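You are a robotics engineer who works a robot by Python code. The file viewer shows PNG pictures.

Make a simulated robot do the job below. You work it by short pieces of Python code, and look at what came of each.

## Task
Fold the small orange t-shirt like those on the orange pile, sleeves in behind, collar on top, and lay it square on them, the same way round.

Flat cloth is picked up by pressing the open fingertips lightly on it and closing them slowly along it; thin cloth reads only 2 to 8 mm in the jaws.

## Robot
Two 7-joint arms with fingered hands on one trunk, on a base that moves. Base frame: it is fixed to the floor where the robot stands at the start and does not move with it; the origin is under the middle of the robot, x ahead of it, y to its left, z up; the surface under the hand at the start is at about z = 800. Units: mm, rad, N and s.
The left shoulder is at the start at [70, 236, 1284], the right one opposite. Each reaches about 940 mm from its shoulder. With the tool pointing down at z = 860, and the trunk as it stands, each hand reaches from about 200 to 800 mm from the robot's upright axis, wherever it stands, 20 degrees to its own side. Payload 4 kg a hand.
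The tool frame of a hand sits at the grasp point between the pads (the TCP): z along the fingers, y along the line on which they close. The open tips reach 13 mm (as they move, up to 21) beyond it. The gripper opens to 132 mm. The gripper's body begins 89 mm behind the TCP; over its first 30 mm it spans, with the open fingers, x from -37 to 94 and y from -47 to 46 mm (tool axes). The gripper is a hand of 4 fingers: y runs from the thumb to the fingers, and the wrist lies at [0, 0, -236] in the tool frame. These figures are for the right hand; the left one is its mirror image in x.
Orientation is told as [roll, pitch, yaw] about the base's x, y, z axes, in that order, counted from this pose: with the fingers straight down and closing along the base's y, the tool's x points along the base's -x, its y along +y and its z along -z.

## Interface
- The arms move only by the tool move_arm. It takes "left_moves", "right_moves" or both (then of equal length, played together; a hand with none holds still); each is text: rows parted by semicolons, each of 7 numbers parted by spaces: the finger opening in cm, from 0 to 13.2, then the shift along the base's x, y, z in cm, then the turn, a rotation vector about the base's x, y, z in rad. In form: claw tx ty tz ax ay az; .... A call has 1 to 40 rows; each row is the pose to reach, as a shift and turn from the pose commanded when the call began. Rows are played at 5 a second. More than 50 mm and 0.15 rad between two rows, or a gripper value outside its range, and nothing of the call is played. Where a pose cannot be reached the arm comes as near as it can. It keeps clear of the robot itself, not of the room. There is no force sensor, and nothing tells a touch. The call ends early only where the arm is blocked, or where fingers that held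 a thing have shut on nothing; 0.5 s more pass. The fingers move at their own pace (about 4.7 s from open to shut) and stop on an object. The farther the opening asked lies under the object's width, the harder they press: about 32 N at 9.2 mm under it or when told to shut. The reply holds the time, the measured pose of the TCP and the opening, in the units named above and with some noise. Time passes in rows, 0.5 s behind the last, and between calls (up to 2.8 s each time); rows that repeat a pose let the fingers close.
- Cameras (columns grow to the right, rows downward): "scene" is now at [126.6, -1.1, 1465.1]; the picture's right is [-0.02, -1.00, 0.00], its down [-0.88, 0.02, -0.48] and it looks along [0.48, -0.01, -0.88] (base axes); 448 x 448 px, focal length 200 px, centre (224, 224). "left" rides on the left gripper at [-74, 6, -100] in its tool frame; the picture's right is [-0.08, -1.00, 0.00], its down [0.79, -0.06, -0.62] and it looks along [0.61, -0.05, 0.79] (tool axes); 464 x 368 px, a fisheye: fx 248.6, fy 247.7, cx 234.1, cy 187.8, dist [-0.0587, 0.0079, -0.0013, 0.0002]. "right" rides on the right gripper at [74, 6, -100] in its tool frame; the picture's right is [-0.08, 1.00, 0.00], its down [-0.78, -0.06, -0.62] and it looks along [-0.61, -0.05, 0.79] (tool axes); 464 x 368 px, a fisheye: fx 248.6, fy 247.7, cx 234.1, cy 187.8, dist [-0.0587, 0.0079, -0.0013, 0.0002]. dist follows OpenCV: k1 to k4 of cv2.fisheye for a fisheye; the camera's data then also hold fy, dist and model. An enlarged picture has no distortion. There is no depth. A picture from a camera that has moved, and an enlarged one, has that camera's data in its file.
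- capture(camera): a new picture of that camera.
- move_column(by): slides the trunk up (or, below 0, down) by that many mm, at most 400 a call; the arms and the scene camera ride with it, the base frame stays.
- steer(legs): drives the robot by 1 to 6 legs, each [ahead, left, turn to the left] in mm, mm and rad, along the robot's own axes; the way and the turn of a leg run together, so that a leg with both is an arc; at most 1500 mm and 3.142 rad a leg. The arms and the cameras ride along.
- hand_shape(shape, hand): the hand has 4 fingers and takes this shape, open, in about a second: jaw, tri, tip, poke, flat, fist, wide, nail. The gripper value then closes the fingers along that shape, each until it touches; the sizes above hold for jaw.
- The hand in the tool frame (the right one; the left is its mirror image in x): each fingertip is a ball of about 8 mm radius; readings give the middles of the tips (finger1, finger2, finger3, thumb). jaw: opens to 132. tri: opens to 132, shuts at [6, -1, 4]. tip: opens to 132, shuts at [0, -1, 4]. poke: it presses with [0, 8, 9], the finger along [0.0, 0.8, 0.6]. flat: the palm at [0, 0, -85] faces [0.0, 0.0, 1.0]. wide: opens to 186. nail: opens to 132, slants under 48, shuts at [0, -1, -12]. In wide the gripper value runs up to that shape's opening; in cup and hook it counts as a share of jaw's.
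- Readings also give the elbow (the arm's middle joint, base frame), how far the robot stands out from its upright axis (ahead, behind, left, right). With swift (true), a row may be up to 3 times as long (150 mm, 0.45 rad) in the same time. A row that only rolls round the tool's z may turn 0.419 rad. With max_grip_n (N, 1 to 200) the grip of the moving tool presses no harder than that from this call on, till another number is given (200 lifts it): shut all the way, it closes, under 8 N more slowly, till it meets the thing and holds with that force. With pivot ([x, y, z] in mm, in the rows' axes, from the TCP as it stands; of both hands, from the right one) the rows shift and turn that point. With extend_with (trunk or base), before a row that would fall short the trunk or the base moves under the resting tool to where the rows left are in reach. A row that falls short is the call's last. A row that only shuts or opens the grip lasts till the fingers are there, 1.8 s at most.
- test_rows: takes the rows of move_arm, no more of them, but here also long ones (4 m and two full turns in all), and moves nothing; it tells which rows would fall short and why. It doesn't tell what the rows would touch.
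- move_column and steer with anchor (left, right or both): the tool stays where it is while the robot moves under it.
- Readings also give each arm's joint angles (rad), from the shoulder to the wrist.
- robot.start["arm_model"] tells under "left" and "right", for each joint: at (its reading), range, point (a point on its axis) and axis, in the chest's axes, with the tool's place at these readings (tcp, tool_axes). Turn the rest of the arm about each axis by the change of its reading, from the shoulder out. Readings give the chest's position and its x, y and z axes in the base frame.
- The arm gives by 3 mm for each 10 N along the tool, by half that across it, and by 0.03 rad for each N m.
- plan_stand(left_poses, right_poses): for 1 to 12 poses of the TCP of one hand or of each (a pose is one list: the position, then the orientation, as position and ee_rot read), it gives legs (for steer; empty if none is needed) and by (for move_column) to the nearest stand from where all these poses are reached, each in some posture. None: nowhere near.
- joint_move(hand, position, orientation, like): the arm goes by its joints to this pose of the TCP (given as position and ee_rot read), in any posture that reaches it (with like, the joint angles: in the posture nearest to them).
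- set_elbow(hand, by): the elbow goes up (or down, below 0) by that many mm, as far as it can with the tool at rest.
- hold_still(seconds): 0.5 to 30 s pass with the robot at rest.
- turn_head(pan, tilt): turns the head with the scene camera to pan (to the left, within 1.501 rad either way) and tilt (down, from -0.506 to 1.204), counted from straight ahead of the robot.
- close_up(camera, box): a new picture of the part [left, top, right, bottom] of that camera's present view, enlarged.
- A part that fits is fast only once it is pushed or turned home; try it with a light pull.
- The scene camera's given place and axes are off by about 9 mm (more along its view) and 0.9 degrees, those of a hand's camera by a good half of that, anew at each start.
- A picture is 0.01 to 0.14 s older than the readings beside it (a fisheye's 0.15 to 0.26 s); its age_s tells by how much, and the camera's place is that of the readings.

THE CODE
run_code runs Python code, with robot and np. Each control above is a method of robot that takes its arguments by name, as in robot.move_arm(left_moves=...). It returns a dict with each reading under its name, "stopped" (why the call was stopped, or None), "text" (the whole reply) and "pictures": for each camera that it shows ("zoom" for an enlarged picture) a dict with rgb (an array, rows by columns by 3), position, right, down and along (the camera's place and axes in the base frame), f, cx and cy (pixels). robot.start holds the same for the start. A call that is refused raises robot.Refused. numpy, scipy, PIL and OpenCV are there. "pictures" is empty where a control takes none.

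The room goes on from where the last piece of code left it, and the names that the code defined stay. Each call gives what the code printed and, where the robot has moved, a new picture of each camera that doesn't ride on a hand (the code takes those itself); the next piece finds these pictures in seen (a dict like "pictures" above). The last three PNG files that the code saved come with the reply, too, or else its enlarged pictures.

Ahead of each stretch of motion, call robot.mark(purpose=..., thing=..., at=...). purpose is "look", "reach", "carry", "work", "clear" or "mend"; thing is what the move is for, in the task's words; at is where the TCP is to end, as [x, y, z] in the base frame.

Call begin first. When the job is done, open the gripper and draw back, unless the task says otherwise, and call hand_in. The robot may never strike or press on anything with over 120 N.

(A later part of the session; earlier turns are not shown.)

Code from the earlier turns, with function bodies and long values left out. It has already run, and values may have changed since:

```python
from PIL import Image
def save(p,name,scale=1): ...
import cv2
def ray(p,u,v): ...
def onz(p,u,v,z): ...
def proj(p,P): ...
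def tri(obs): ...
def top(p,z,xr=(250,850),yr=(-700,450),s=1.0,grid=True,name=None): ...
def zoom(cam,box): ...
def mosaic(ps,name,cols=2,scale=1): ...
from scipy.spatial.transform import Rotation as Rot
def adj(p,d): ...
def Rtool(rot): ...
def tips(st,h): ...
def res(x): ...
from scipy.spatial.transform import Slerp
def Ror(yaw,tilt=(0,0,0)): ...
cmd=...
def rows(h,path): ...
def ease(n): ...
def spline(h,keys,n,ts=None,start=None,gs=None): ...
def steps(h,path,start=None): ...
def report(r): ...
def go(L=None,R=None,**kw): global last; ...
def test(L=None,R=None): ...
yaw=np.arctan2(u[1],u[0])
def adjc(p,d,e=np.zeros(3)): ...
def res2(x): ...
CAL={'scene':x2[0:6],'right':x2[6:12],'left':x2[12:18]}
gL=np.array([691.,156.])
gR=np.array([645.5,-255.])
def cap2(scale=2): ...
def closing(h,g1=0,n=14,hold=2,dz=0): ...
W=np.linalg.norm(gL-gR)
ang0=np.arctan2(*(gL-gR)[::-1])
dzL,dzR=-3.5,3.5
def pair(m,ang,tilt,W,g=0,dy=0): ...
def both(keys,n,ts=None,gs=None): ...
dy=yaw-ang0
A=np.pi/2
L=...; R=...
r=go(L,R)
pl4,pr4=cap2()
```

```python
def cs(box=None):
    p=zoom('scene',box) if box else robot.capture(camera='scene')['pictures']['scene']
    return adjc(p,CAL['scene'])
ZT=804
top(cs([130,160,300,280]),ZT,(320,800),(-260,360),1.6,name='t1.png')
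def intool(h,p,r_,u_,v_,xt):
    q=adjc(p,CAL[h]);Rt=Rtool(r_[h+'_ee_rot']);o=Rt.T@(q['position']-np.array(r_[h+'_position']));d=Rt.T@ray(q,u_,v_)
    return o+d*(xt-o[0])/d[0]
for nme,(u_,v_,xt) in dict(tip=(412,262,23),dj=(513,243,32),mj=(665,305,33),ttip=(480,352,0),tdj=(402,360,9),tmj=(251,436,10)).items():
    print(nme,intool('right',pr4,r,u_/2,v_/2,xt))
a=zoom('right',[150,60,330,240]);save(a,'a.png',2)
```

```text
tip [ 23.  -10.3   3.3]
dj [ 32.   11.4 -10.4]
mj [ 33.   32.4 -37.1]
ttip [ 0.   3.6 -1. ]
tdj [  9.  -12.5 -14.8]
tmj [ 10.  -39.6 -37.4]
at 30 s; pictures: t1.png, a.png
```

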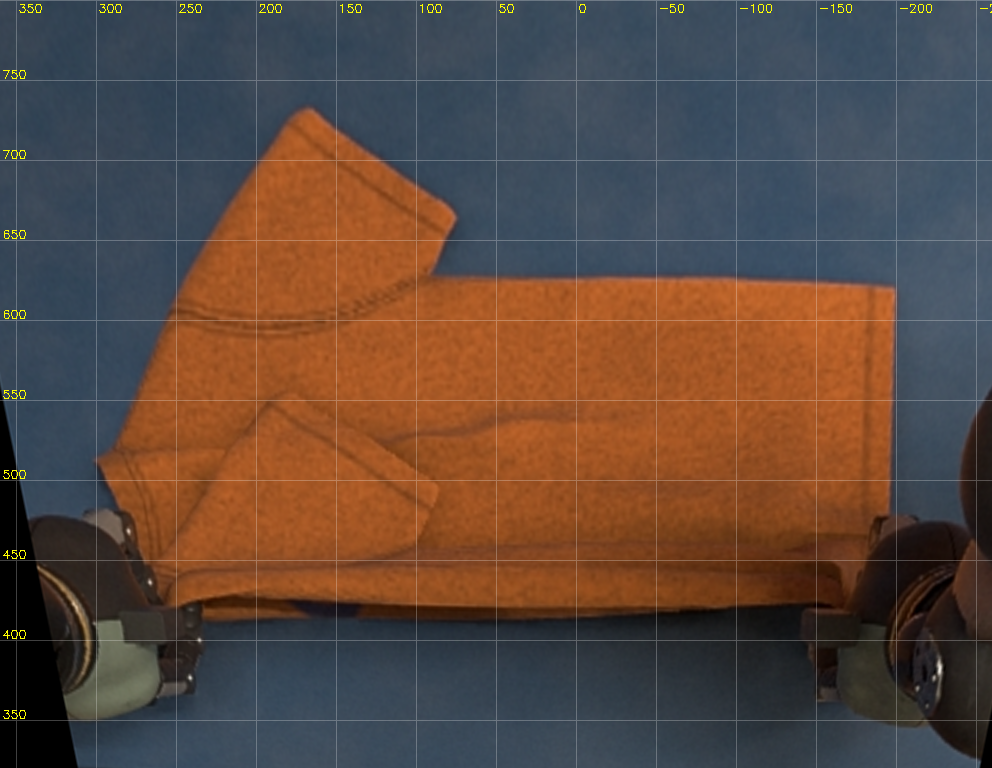

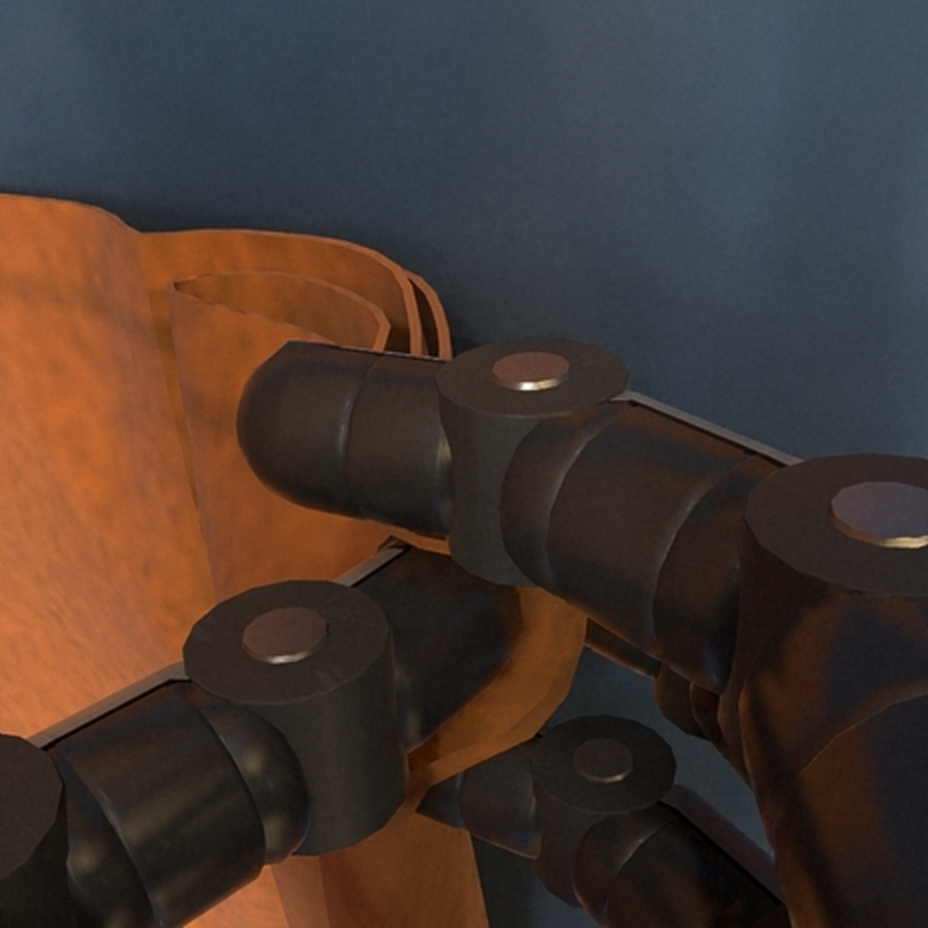

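```python
L1,R1_=both([pair([383,40,827],A,0.5,W+1,0,dy)],4)
test(L1,R1_)
g2L=np.array([690.,165.]);g2R=np.array([588.,-171.])
kL=[(np.array([378,247,834+dzL]),cmd['left']['R'],42),(np.array([385,247,890]),cmd['left']['R'],42),(np.array([560,205,915]),Ror(A,(0,-0.2,0)),42),(np.r_[g2L,860],Ror(A),42)]
kR=[(np.array([378,-167,834+dzR]),cmd['right']['R'],42),(np.array([385,-167,890]),cmd['right']['R'],42),(np.array([500,-170,915]),Ror(A,(0,-0.2,0)),42),(np.r_[g2R,860],Ror(A),42)]
test(L1+kL,R1_+kR)
```

```text
(np.float64(8.6), np.float64(0.0)) (np.float64(8.6), np.float64(0.0))
every row is in reach
left fingertips at the last pose, as now bent (base frame): [[387.0, 270.0, 830.0], [371.0, 247.0, 810.0], [383.0, 224.0, 822.0], [380.0, 247.0, 826.0]]
right fingertips at the last pose, as now bent (base frame): [[387.0, -191.0, 837.0], [370.0, -167.0, 817.0], [382.0, -144.0, 831.0], [379.0, -167.0, 832.0]]
left hand would fall short: row 6 (row 6: joint 4 at its end (1 is at the shoulder); short by 8.0 mm and 0.0 rad; another posture of the arm reaches the last pose; with extend_with the robot looks for a place from which the rows are in reach)
left fingertips at the last pose, as now bent (base frame): [[696.0, 188.0, 863.0], [673.0, 165.0, 854.0], [689.0, 142.0, 859.0], [688.0, 165.0, 863.0]]
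right fingertips at the last pose, as now bent (base frame): [[595.0, -194.0, 863.0], [570.0, -171.0, 854.0], [587.0, -148.0, 860.0], [585.0, -171.0, 863.0]]
at 30 s; pictures: scene
```

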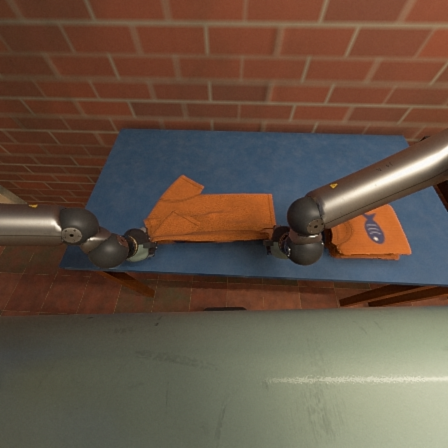

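```python
def lin(a,b,n):
    S=Slerp([0,1],Rot.concatenate([a[1],b[1]]))
    return [(np.array(a[0])+(np.array(b[0])-np.array(a[0]))*(i+1)/n,S((i+1)/n),a[2]+(b[2]-a[2])*(i+1)/n) for i in range(n)]
def S(k): return dict(p=np.array(k[0],float),R=k[1],g=k[2])
r=go(L1,R1_)
robot.mark(purpose='clear',thing='small orange t-shirt, first side fold',at=[400.,247.,900.])
kL[0]=(kL[0][0],kL[0][1],44);kR[0]=(kR[0][0],kR[0][1],44)
L=lin(L1[-1],kL[0],8);R=lin(R1_[-1],kR[0],8)
L+=spline('left',[(np.array([372,250,865+dzL]),kL[0][1],44),(np.array([400,250,915]),Ror(A,(0,-0.4,0)),44)],7,start=S(L[-1]))
R+=spline('right',[(np.array([372,-170,865+dzR]),kR[0][1],44),(np.array([400,-172,915]),Ror(A,(0,-0.4,0)),44)],7,start=S(R[-1]))
r=go(L,R)
pl5,pr5=cap2()
top(cs([130,160,300,280]),ZT,(300,780),(-260,360),1.6,name='t1.png');
```

```text
t 30.7 stopped None
left [380.3 248.9 824.2] err [-2.7  1.6  0.7] rot mrad [-3.5  6.   0.3] g 0.0 tips [[-22.8, -6.6, -2.4], [0.4, 15.9, 7.3], [23.5, 0.2, 1.5], [-0.3, 1.5, -1.7]] q [1.34, 1.127, -2.161, 2.386, -0.599, -1.035, -0.803]
right [ 382.  -166.8  831.8] err [-1.   0.5  1.3] rot mrad [ 2.4 -3.1  5.2] g 0.2 tips [[23.0, -7.8, -2.1], [-0.1, 17.3, 7.1], [-23.3, 0.6, 0.4], [0.0, 2.7, -2.5]] q [1.491, 0.531, -2.244, 2.358, -1.196, -1.037, 0.243]
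t 36.2 stopped None
left [398.9 249.1 915.6] err [-1.1 -0.9  0.6] rot mrad [-2.   2.   0.2] g 43.5 tips [[-23.2, 30.1, 4.5], [0.0, 29.6, 5.2], [22.8, 29.6, 4.5], [0.1, -30.3, 4.5]] q [1.23, 1.096, -1.503, 2.499, -1.466, -0.675, -0.216]
right [ 399.3 -172.3  915.3] err [-0.7 -0.3  0.3] rot mrad [ 0.  -3.   0.2] g 43.9 tips [[23.1, 29.5, 4.9], [-0.5, 30.5, 4.7], [-22.8, 30.0, 5.6], [0.1, -31.1, 2.5]] q [1.784, 0.607, -2.15, 2.48, -1.237, -0.635, 0.241]
at 36 s; pictures: scene, l.png, r.png, t1.png
```

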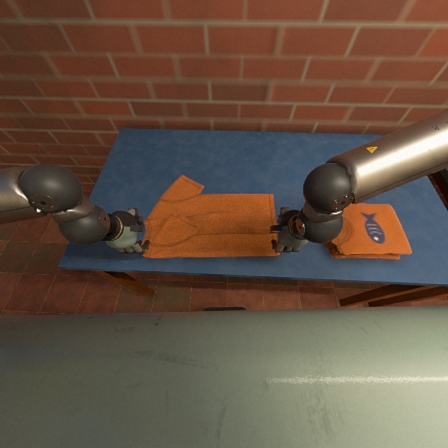

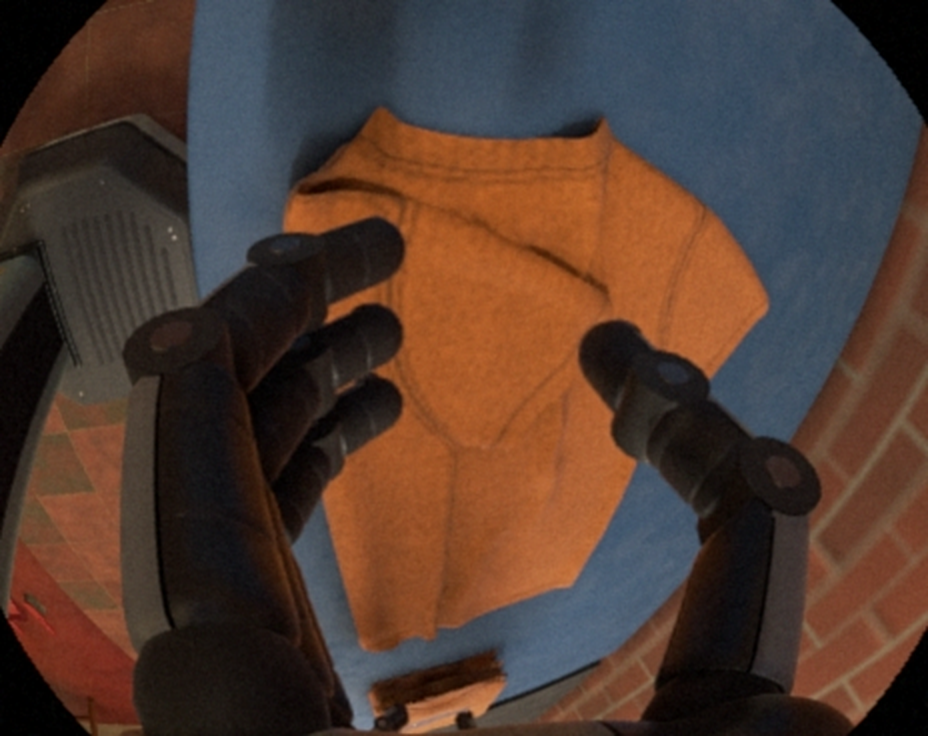

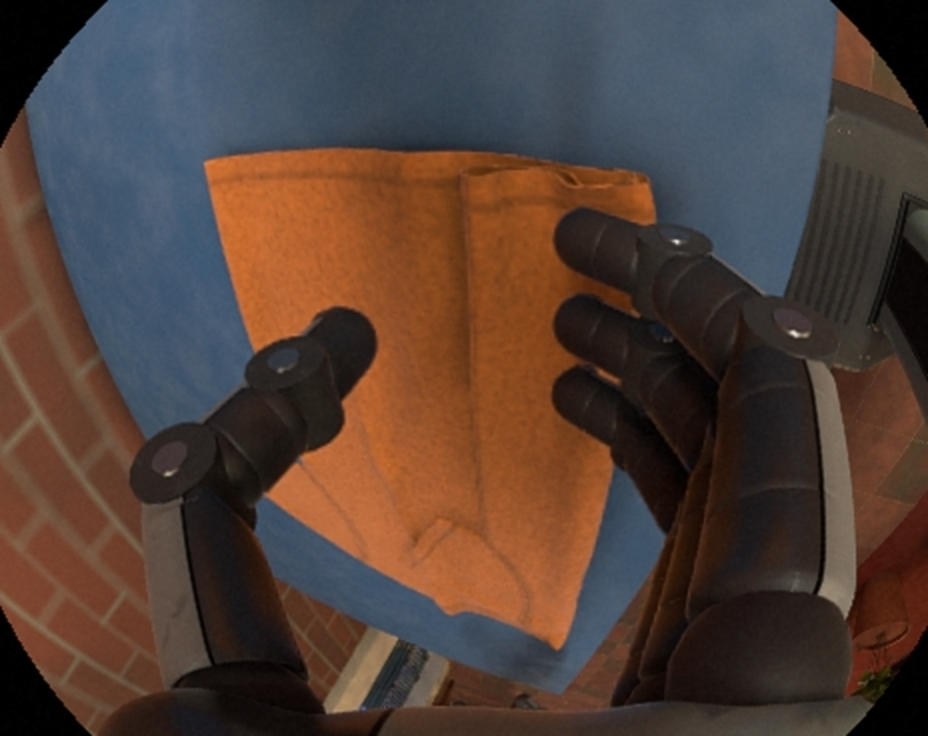

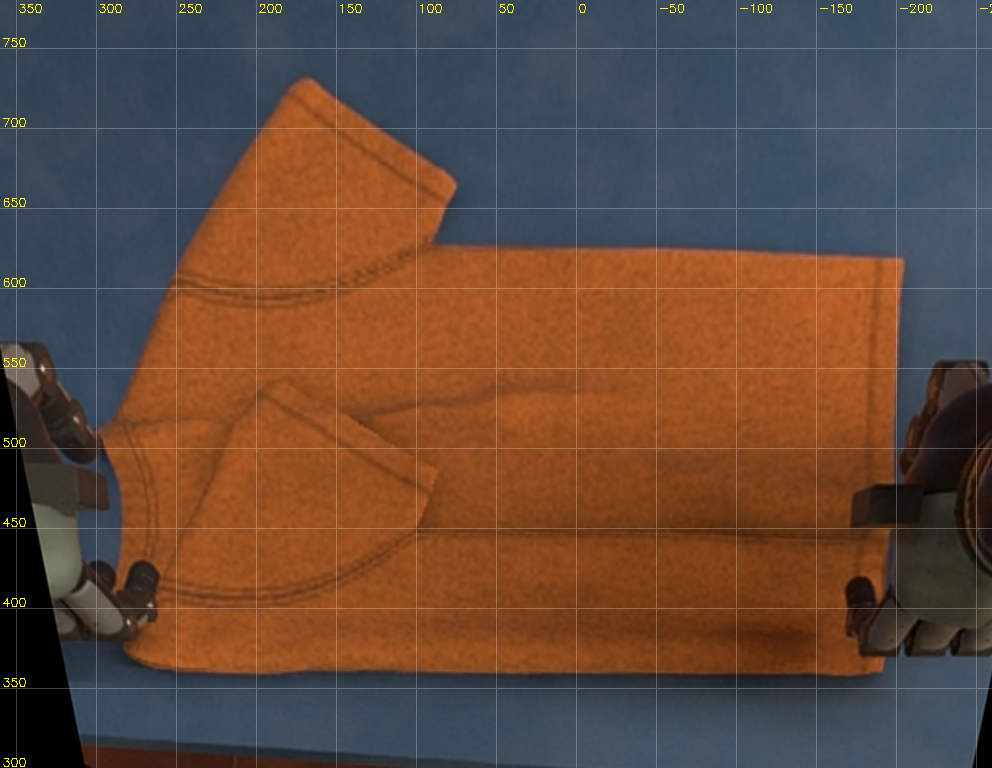

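```python
g2L=np.array([689.,166.]);g2R=np.array([585.,-175.])
L=spline('left',[(np.array([580,200,905]),Ror(A,(0,-0.12,0)),44),(np.r_[g2L,845],Ror(A),44)],12)
R=spline('right',[(np.array([520,-174,900]),Ror(A,(0,-0.12,0)),44),(np.r_[g2R,850],Ror(A),44)],12)
print(steps('left',L),steps('right',R))
test(L+[(np.r_[g2L,806],Ror(A),44),([560,166,930],Ror(A,(0,-0.35,0)),0),([425,166,840],Ror(A,(0,-0.6,0)),0)],R+[(np.r_[g2R,812],Ror(A),44),([560,-175,860],Ror(A,(0,-0.4,0)),0),([515,-175,840],Ror(A,(0,-0.9,0)),0)])
```

```text
(np.float64(35.4), np.float64(0.055)) (np.float64(22.3), np.float64(0.054))
every row is in reach
left fingertips at the last pose, as now bent (base frame): [[402.0, 189.0, 820.0], [402.0, 166.0, 820.0], [402.0, 143.0, 820.0], [452.0, 166.0, 855.0]]
right fingertips at the last pose, as now bent (base frame): [[499.0, -198.0, 814.0], [499.0, -175.0, 814.0], [499.0, -152.0, 814.0], [535.0, -175.0, 863.0]]
at 36 s; pictures: scene
```

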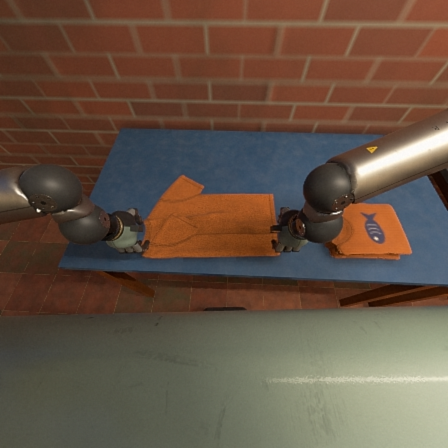

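```python
robot.mark(purpose='reach',thing='small orange t-shirt, far sleeve and far hem corner',at=[689.,166.,808.])
r=go(L,R)
pl6,pr6=cap2()
def marktop(h,p,r_,z,half=90,s=4,name=None):
    c=np.array(r_[h+'_position']);xr=(int(c[0]-half),int(c[0]+half));yr=(int(c[1]-half),int(c[1]+half))
    im=top(adjc(p,CAL[h]),z,xr,yr,s)
    for T in tips(r_,h): cv2.circle(im,(int((yr[1]-T[1])*s),int((xr[1]-T[0])*s)),int(8*s),(0,255,0),1)
    return im
Image.fromarray(np.hstack([marktop('left',pl6,r,801,80,3),marktop('right',pr6,r,805,80,3)])).save('m.png')
```

```text
t 39.8 stopped None
left [688.2 165.8 845.1] err [-0.8 -0.2  0.1] rot mrad [ 5.   2.  -1.8] g 43.7 tips [[-23.2, 30.1, 4.5], [0.0, 29.6, 5.2], [22.8, 29.6, 4.5], [0.1, -30.3, 4.5]] q [1.489, 0.089, -2.033, 0.599, -1.223, 0.326, -0.986]
right [ 583.7 -175.   850.3] err [-1.3  0.   0.3] rot mrad [5.  3.  3.2] g 43.9 tips [[23.1, 29.5, 4.9], [-0.5, 30.5, 4.7], [-22.8, 30.0, 5.6], [0.1, -31.1, 2.5]] q [1.648, 0.429, -2.094, 1.428, -1.087, 0.14, -0.562]
at 40 s; pictures: scene, l.png, r.png, m.png
```

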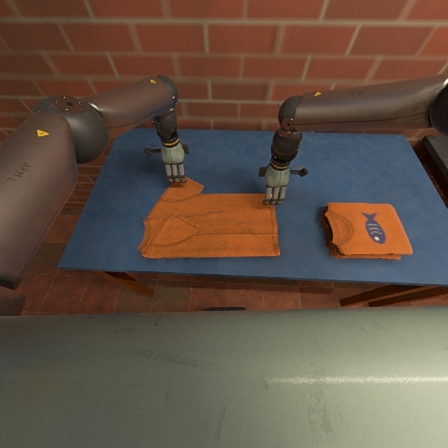

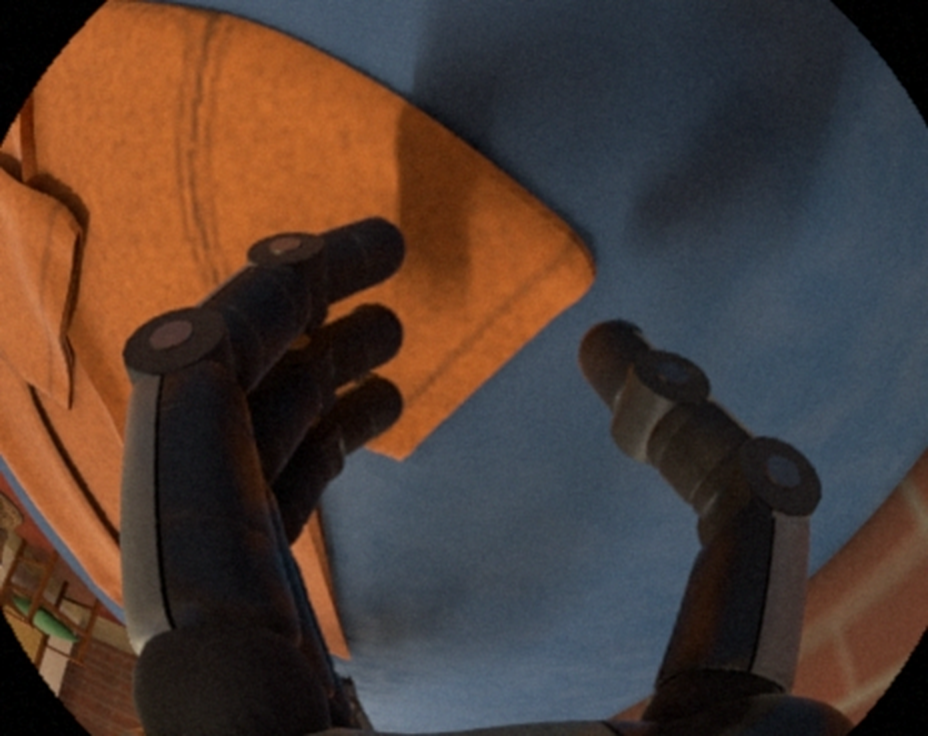

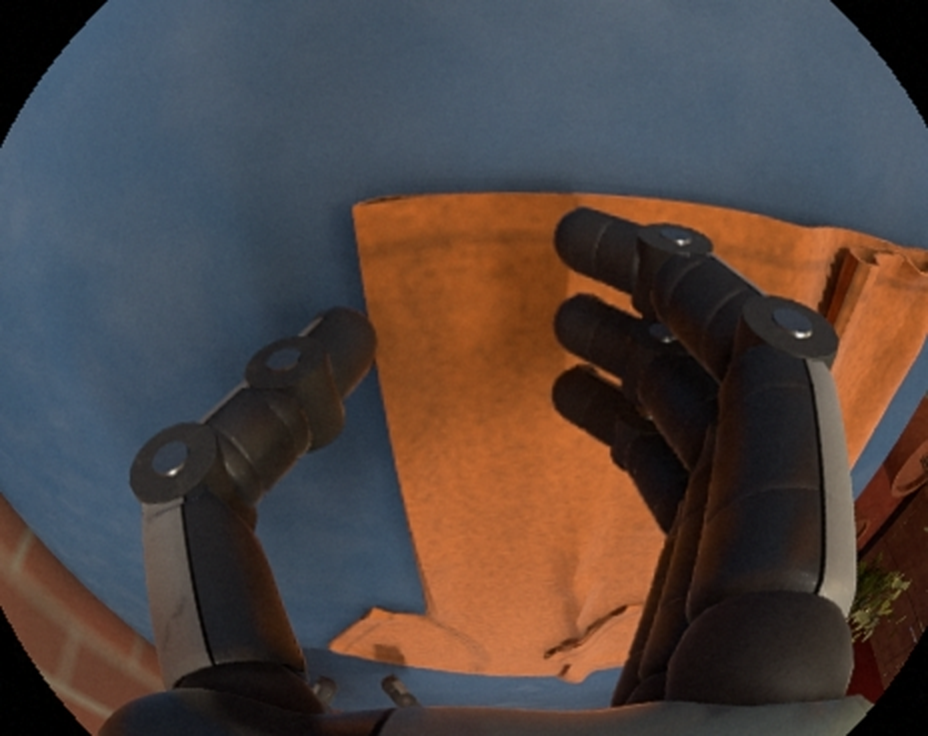

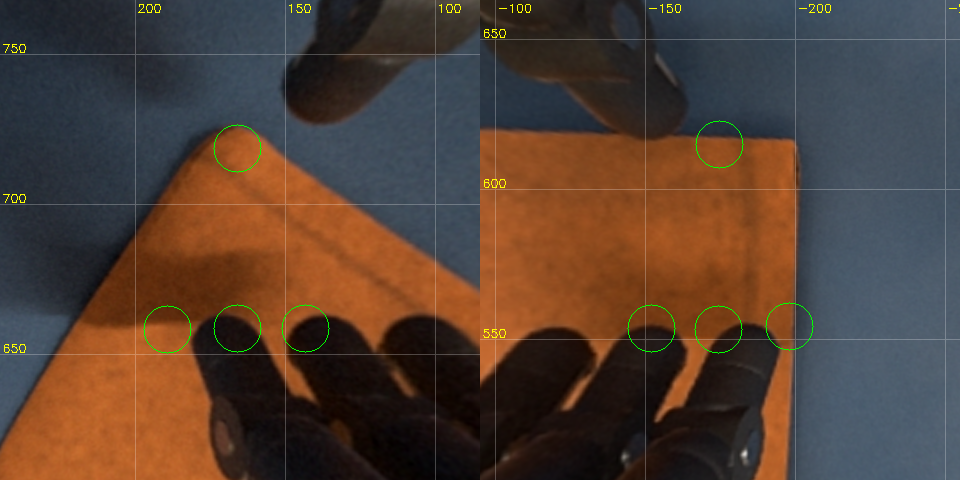

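```python
g2L=np.array([685.5,166.]);g2R=np.array([580.5,-174.])
r=go(spline('left',[(np.r_[g2L,822],Ror(A),44),(np.r_[g2L,807],Ror(A),44)],7),spline('right',[(np.r_[g2R,828],Ror(A),44),(np.r_[g2R,813],Ror(A),44)],7))
pl6,pr6=cap2()
```

```text
t 41.5 stopped None
left [685.  165.9 810.9] err [-0.5 -0.1  3.9] rot mrad [ 5.   2.  -1.8] g 43.7 tips [[-23.2, 30.1, 4.5], [0.0, 29.6, 5.2], [22.8, 29.6, 4.5], [0.1, -30.3, 4.5]] q [1.408, 0.024, -2.103, 0.464, -1.161, 0.384, -1.009]
right [ 579.6 -173.9  816.4] err [-0.9  0.1  3.4] rot mrad [5.  3.  3.2] g 44.2 tips [[23.1, 29.5, 4.9], [-0.5, 30.5, 4.7], [-22.8, 30.0, 5.6], [0.1, -31.1, 2.5]] q [1.583, 0.401, -2.126, 1.375, -1.026, 0.115, -0.572]
at 41 s; pictures: scene, l.png, r.png
```

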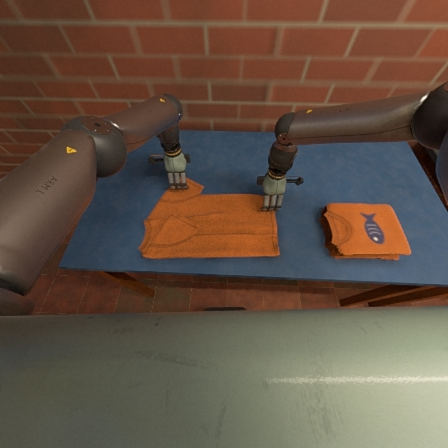

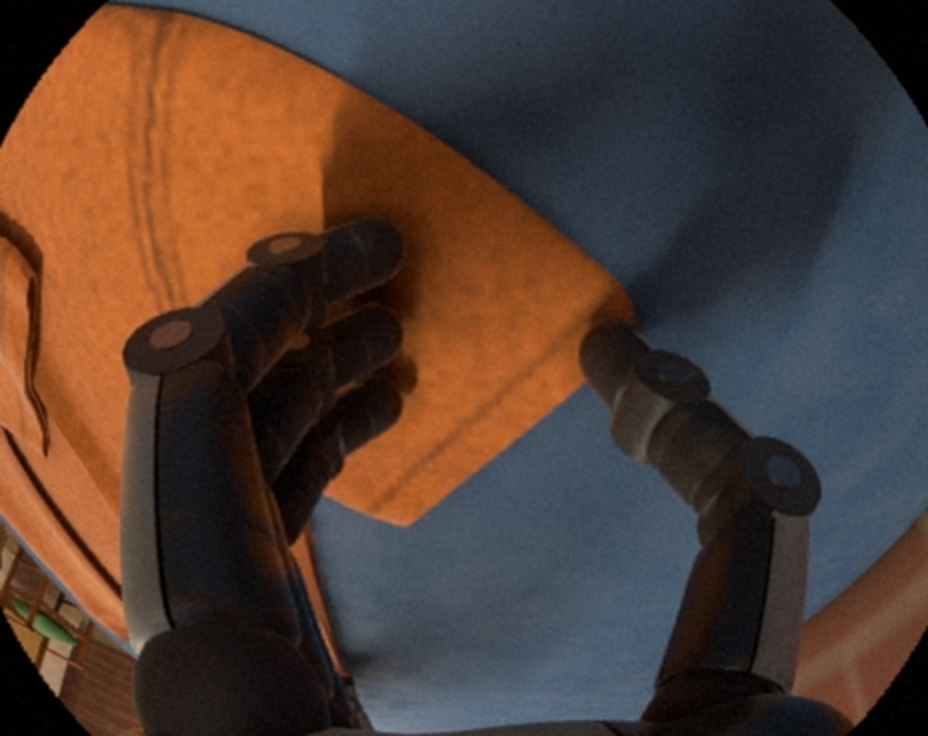

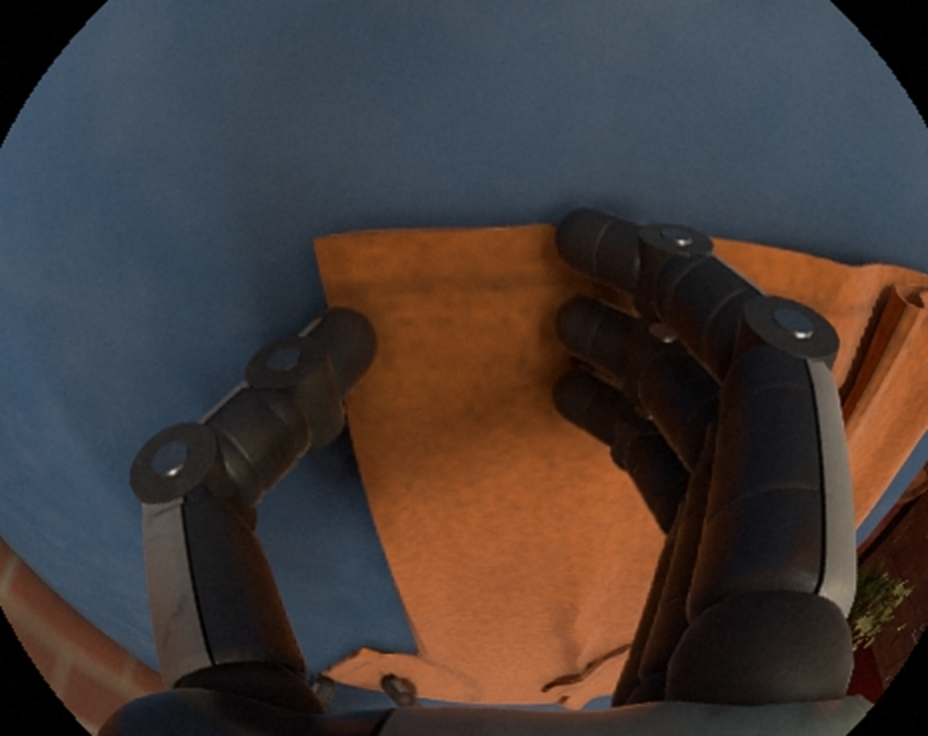

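```python
def closing(h,g1=0,n=11,hold=2,d=(0,0,0)):
    c=cmd[h];return [(c['p']+np.array(d)*min(1,(i+1)/n),c['R'],c['g']+(g1-c['g'])*min(1,(i+1)/n)) for i in range(n+hold)]
r=go(closing('left',d=(-20,0,0)),closing('right',d=(-20,0,0)))
pl7,pr7=cap2()
top(cs([130,160,300,280]),ZT,(300,780),(-260,360),1.6,name='t1.png');
```

```text
t 44.5 stopped None
left [663.9 165.7 810.1] err [-1.6 -0.3  3.1] rot mrad [ 2.  -0.  -1.8] g 3.7 tips [[-23.2, -4.8, -0.8], [0.5, 14.6, 5.7], [23.4, -3.1, 0.3], [0.3, -1.7, -1.0]] q [1.435, 0.171, -1.976, 0.752, -1.171, 0.206, -0.92]
right [ 560.8 -173.3  816.3] err [0.3 0.7 3.3] rot mrad [7.  2.  5.2] g 3.9 tips [[23.1, -4.3, -1.7], [-0.5, 14.4, 4.8], [-23.2, -1.4, -0.1], [-0.4, -0.8, -1.1]] q [1.587, 0.442, -2.117, 1.468, -1.028, 0.068, -0.534]
at 45 s; pictures: scene, l.png, r.png, t1.png
```

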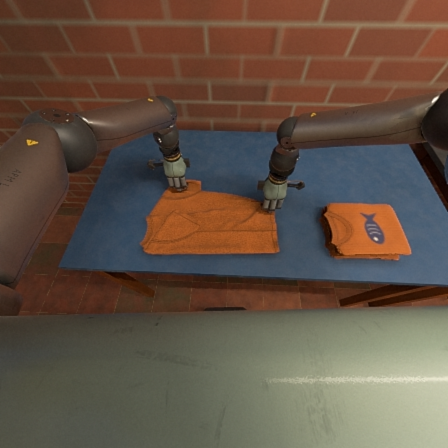

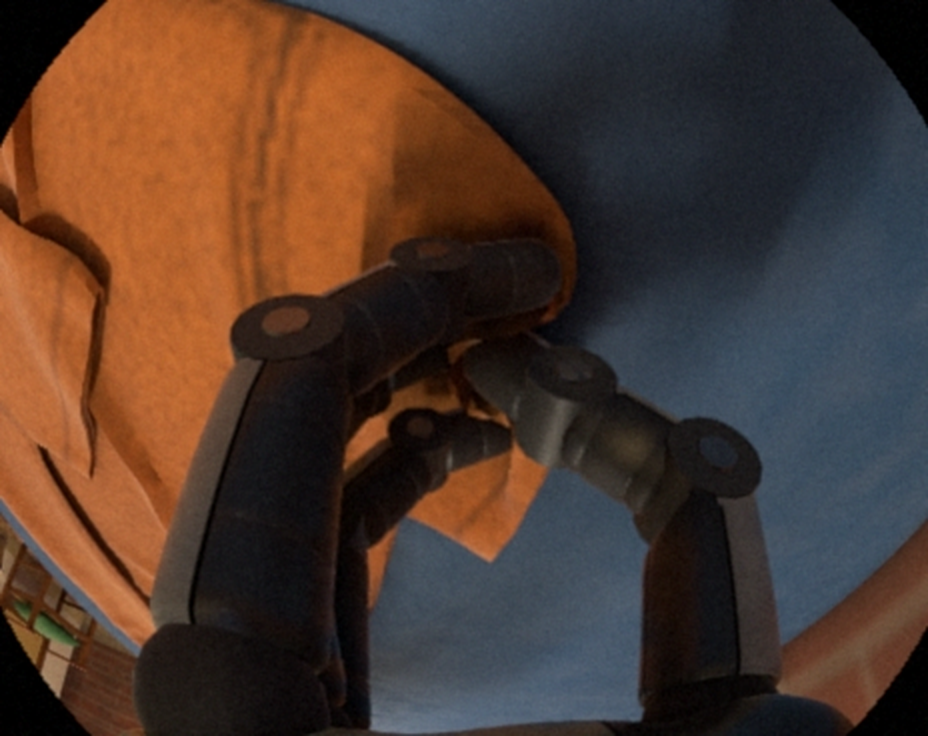

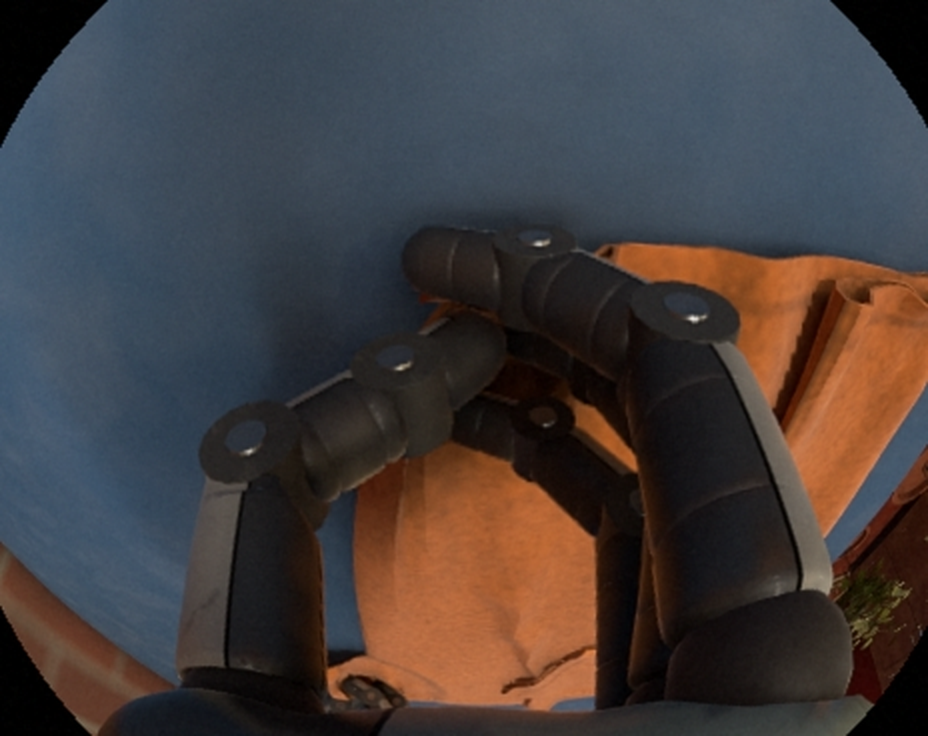

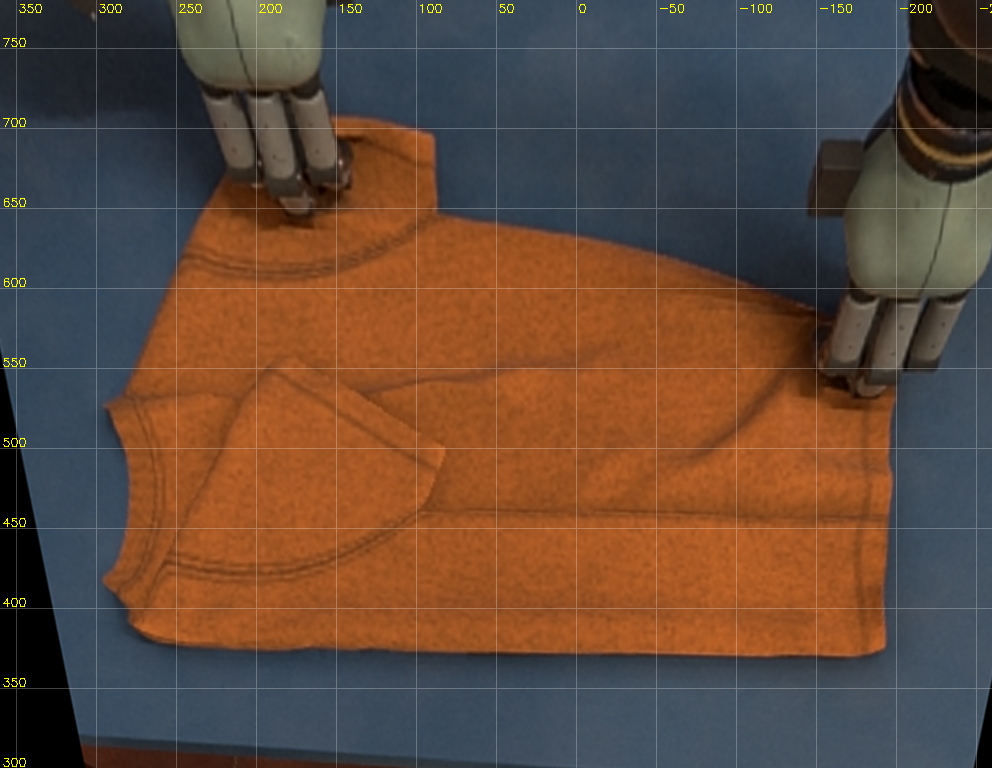

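```python
print({h:(cmd[h]['p'],cmd[h]['g']) for h in cmd})
a=zoom('right',[160,90,320,250]);save(a,'a.png',2)
b=zoom('left',[160,100,320,260]);save(b,'b.png',2)
```

```text
{'left': (array([665.5, 166. , 807. ]), np.float64(0.0)), 'right': (array([ 560.5, -174. ,  813. ]), np.float64(0.0))}
at 45 s; pictures: a.png, b.png
```

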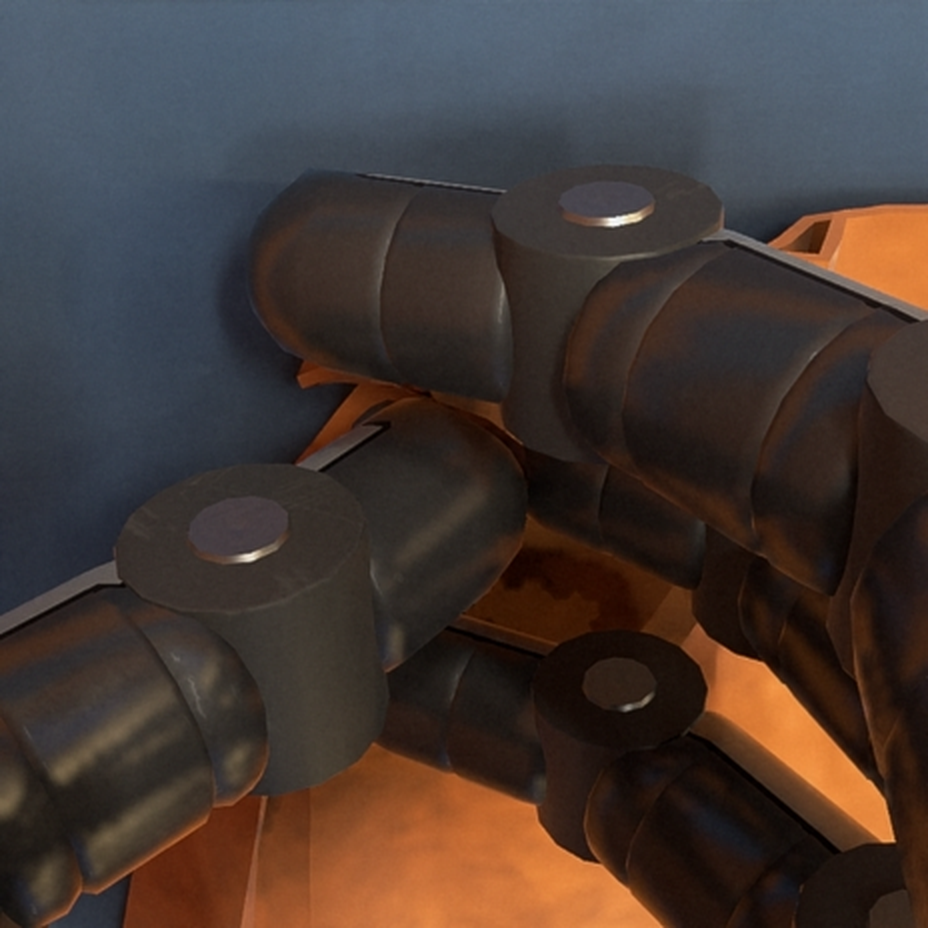

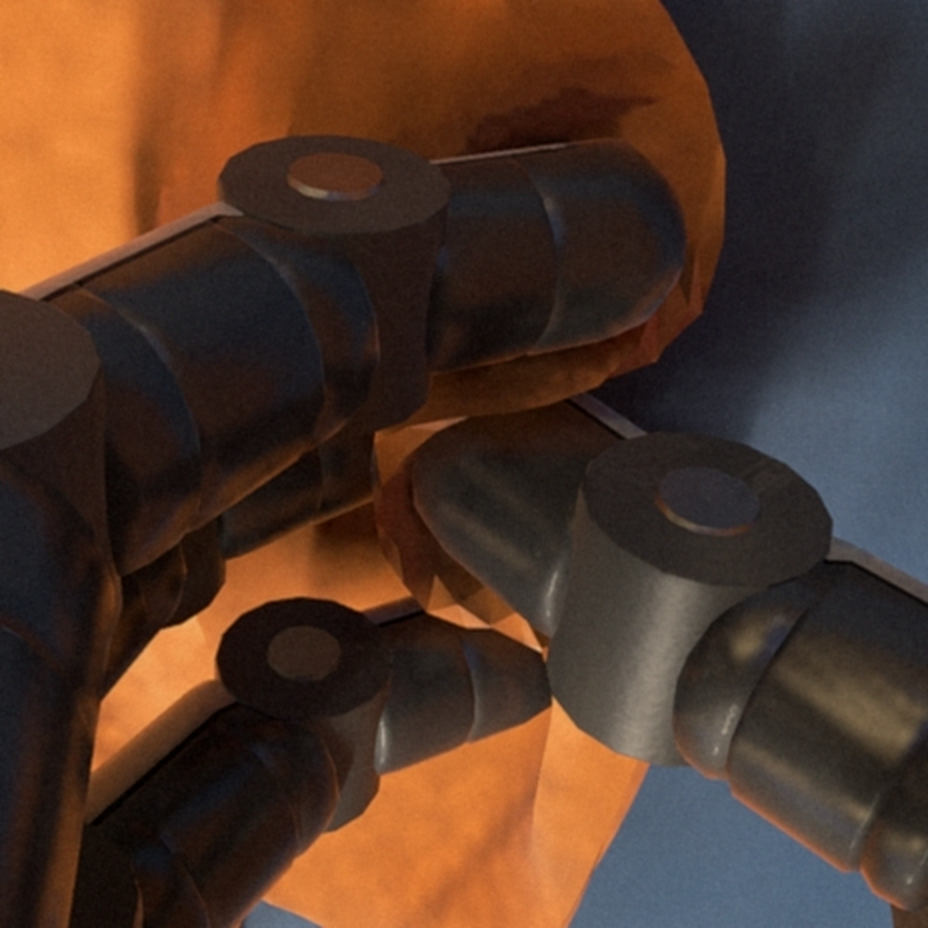

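```python
robot.mark(purpose='work',thing='small orange t-shirt: fold the far side and sleeve onto the back',at=[465.,166.,830.])
ts=[0,0.45,1]
L=spline('left',[([640,166,862],Ror(A,(0,-0.12,0)),0),([565,166,900],Ror(A,(0,-0.35,0)),0)],9,ts)
R=spline('right',[([559,-174,836],Ror(A,(0,-0.12,0)),0),([547,-174,852],Ror(A,(0,-0.4,0)),0)],9,ts)
print(steps('left',L),steps('right',R))
r=go(L,R)
pl7,pr7=cap2()
save(zoom('scene',[135,140,305,290]),'z.png',2)
```

```text
(np.float64(21.7), np.float64(0.062)) (np.float64(6.7), np.float64(0.075))
t 47.7 stopped None
left [564.  165.7 900.6] err [-1.  -0.3  0.6] rot mrad [3.  3.  0.2] g 0.0 tips [[-23.0, -13.3, -2.7], [0.1, 18.4, 9.6], [22.6, -12.9, -2.2], [-0.2, 6.6, -0.6]] q [1.564, 0.651, -1.84, 1.878, -1.183, -0.415, -0.387]
right [ 545.8 -173.8  852.7] err [-1.2  0.2  0.7] rot mrad [-2.   4.   3.2] g 0.0 tips [[23.6, -12.1, -2.0], [0.5, 18.9, 8.7], [-22.7, -12.7, -3.2], [0.1, 6.7, -1.1]] q [1.651, 0.611, -2.152, 1.93, -0.909, -0.499, -0.347]
at 49 s; pictures: scene, l.png, r.png, z.png
```

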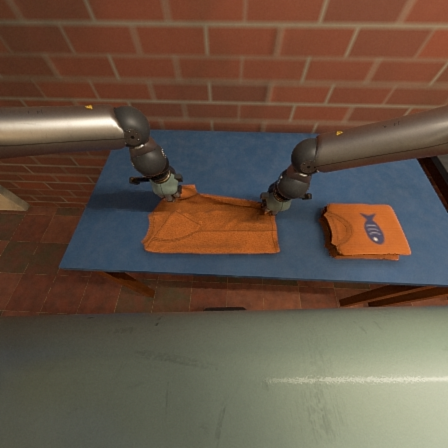

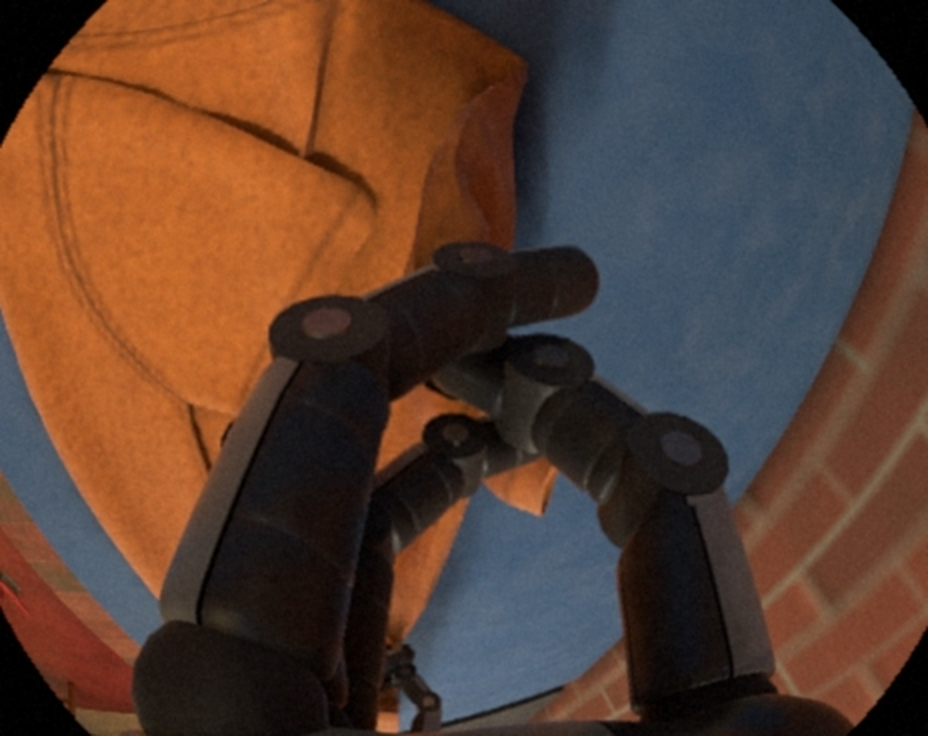

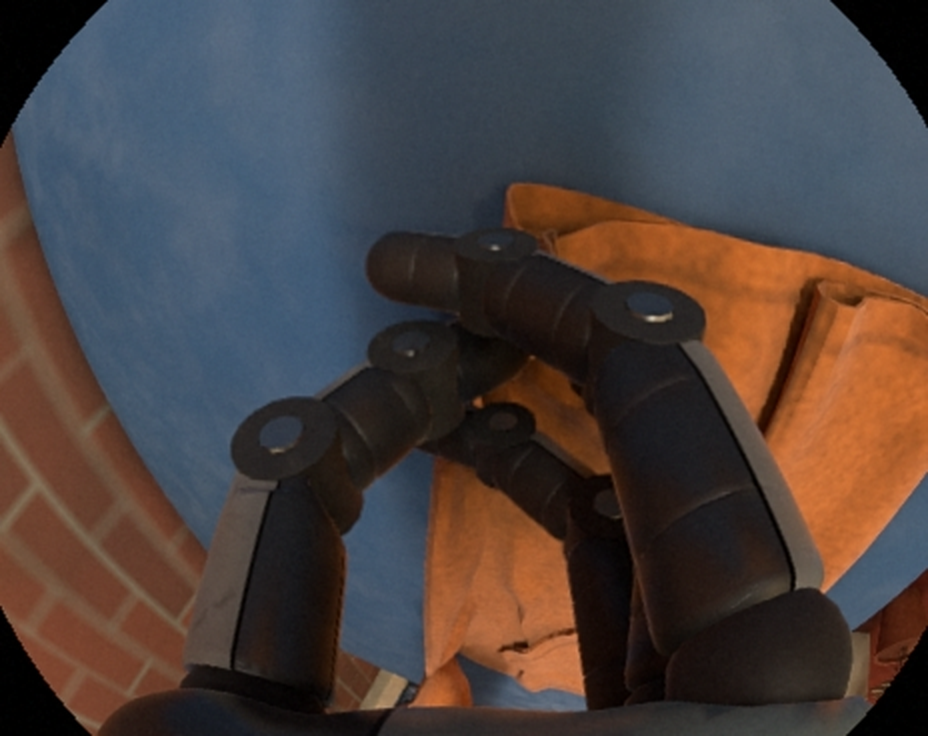

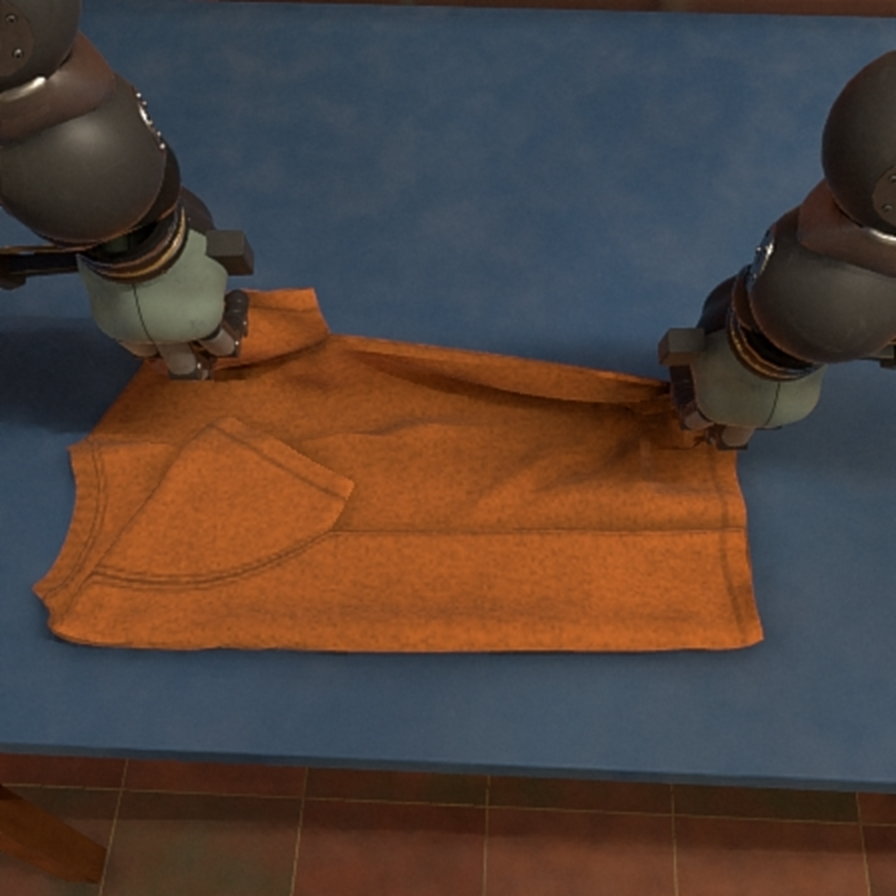

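```python
a=zoom('right',[170,80,330,240]);b=zoom('left',[170,20,340,270])
c1=zoom('scene',[145,165,220,240]);c2=zoom('scene',[225,170,300,245])
a2=zoom('right',[185,305,260,368]);b2=zoom('left',[170,300,240,368])
mosaic([b,a],'a.png',2,1);mosaic([c1,c2],'b.png',2,1);mosaic([a2,b2],'c.png',2,1)
```

```text
at 49 s; pictures: a.png, b.png, c.png
```

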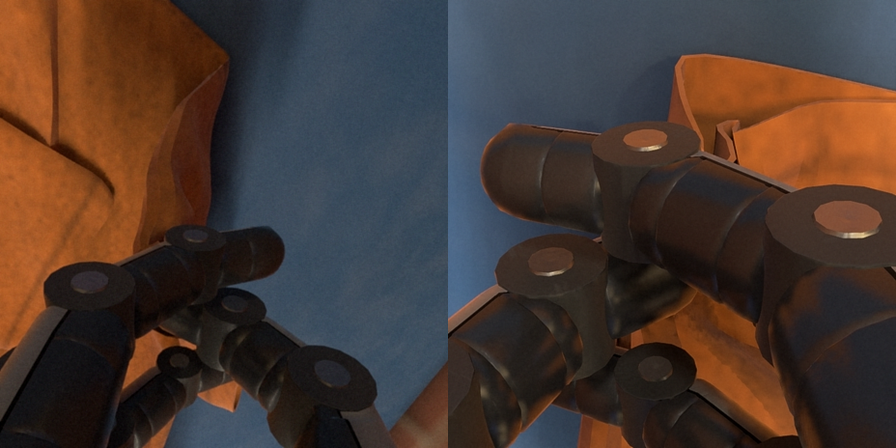

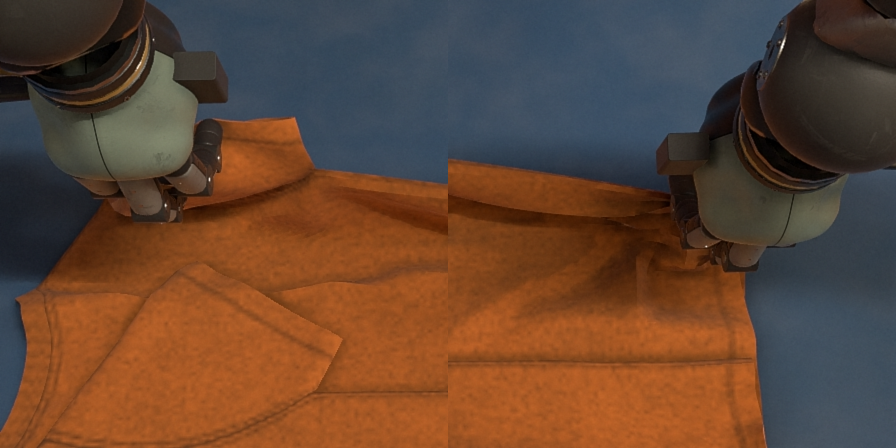

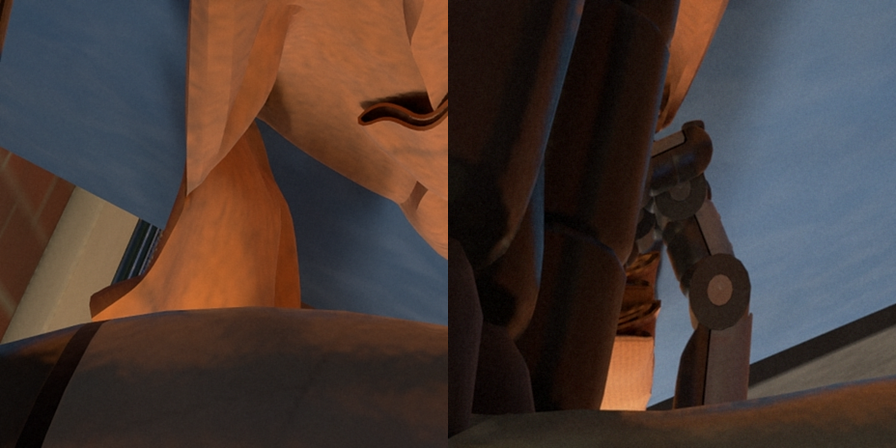

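```python
def ony(p,u_,v_,y):
    d=ray(p,u_,v_); return p['position']+d*(y-p['position'][1])/d[1]
q=adjc(a2,CAL['right']);k=464/448
for uv in [(250,308),(298,306),(92,300),(255,120),(187,190)]: print(uv,ony(q,uv[0]*k,uv[1]*k,166),ony(q,uv[0]*k,uv[1]*k,90))
c3=zoom('scene',[150,180,195,225]);c4=zoom('scene',[245,185,290,230])
a3=zoom('right',[225,140,290,205]);b3=zoom('left',[195,150,260,215])
mosaic([c3,c4,b3,a3],'a.png',2,1)
top(cs([130,160,300,280]),ZT,(300,780),(-260,360),1.6,name='t1.png');
```

```text
(250, 308) [573.  166.  873.2] [560.   90.  885.7]
(298, 306) [559.2 166.  867. ] [548.7  90.  880.7]
(92, 300) [620.8 166.  890.2] [599.   90.  899.6]
(255, 120) [593.2 166.  824.3] [576.5  90.  845.9]
(187, 190) [606.1 166.  852.2] [587.   90.  868.6]
at 49 s; pictures: a.png, t1.png
```

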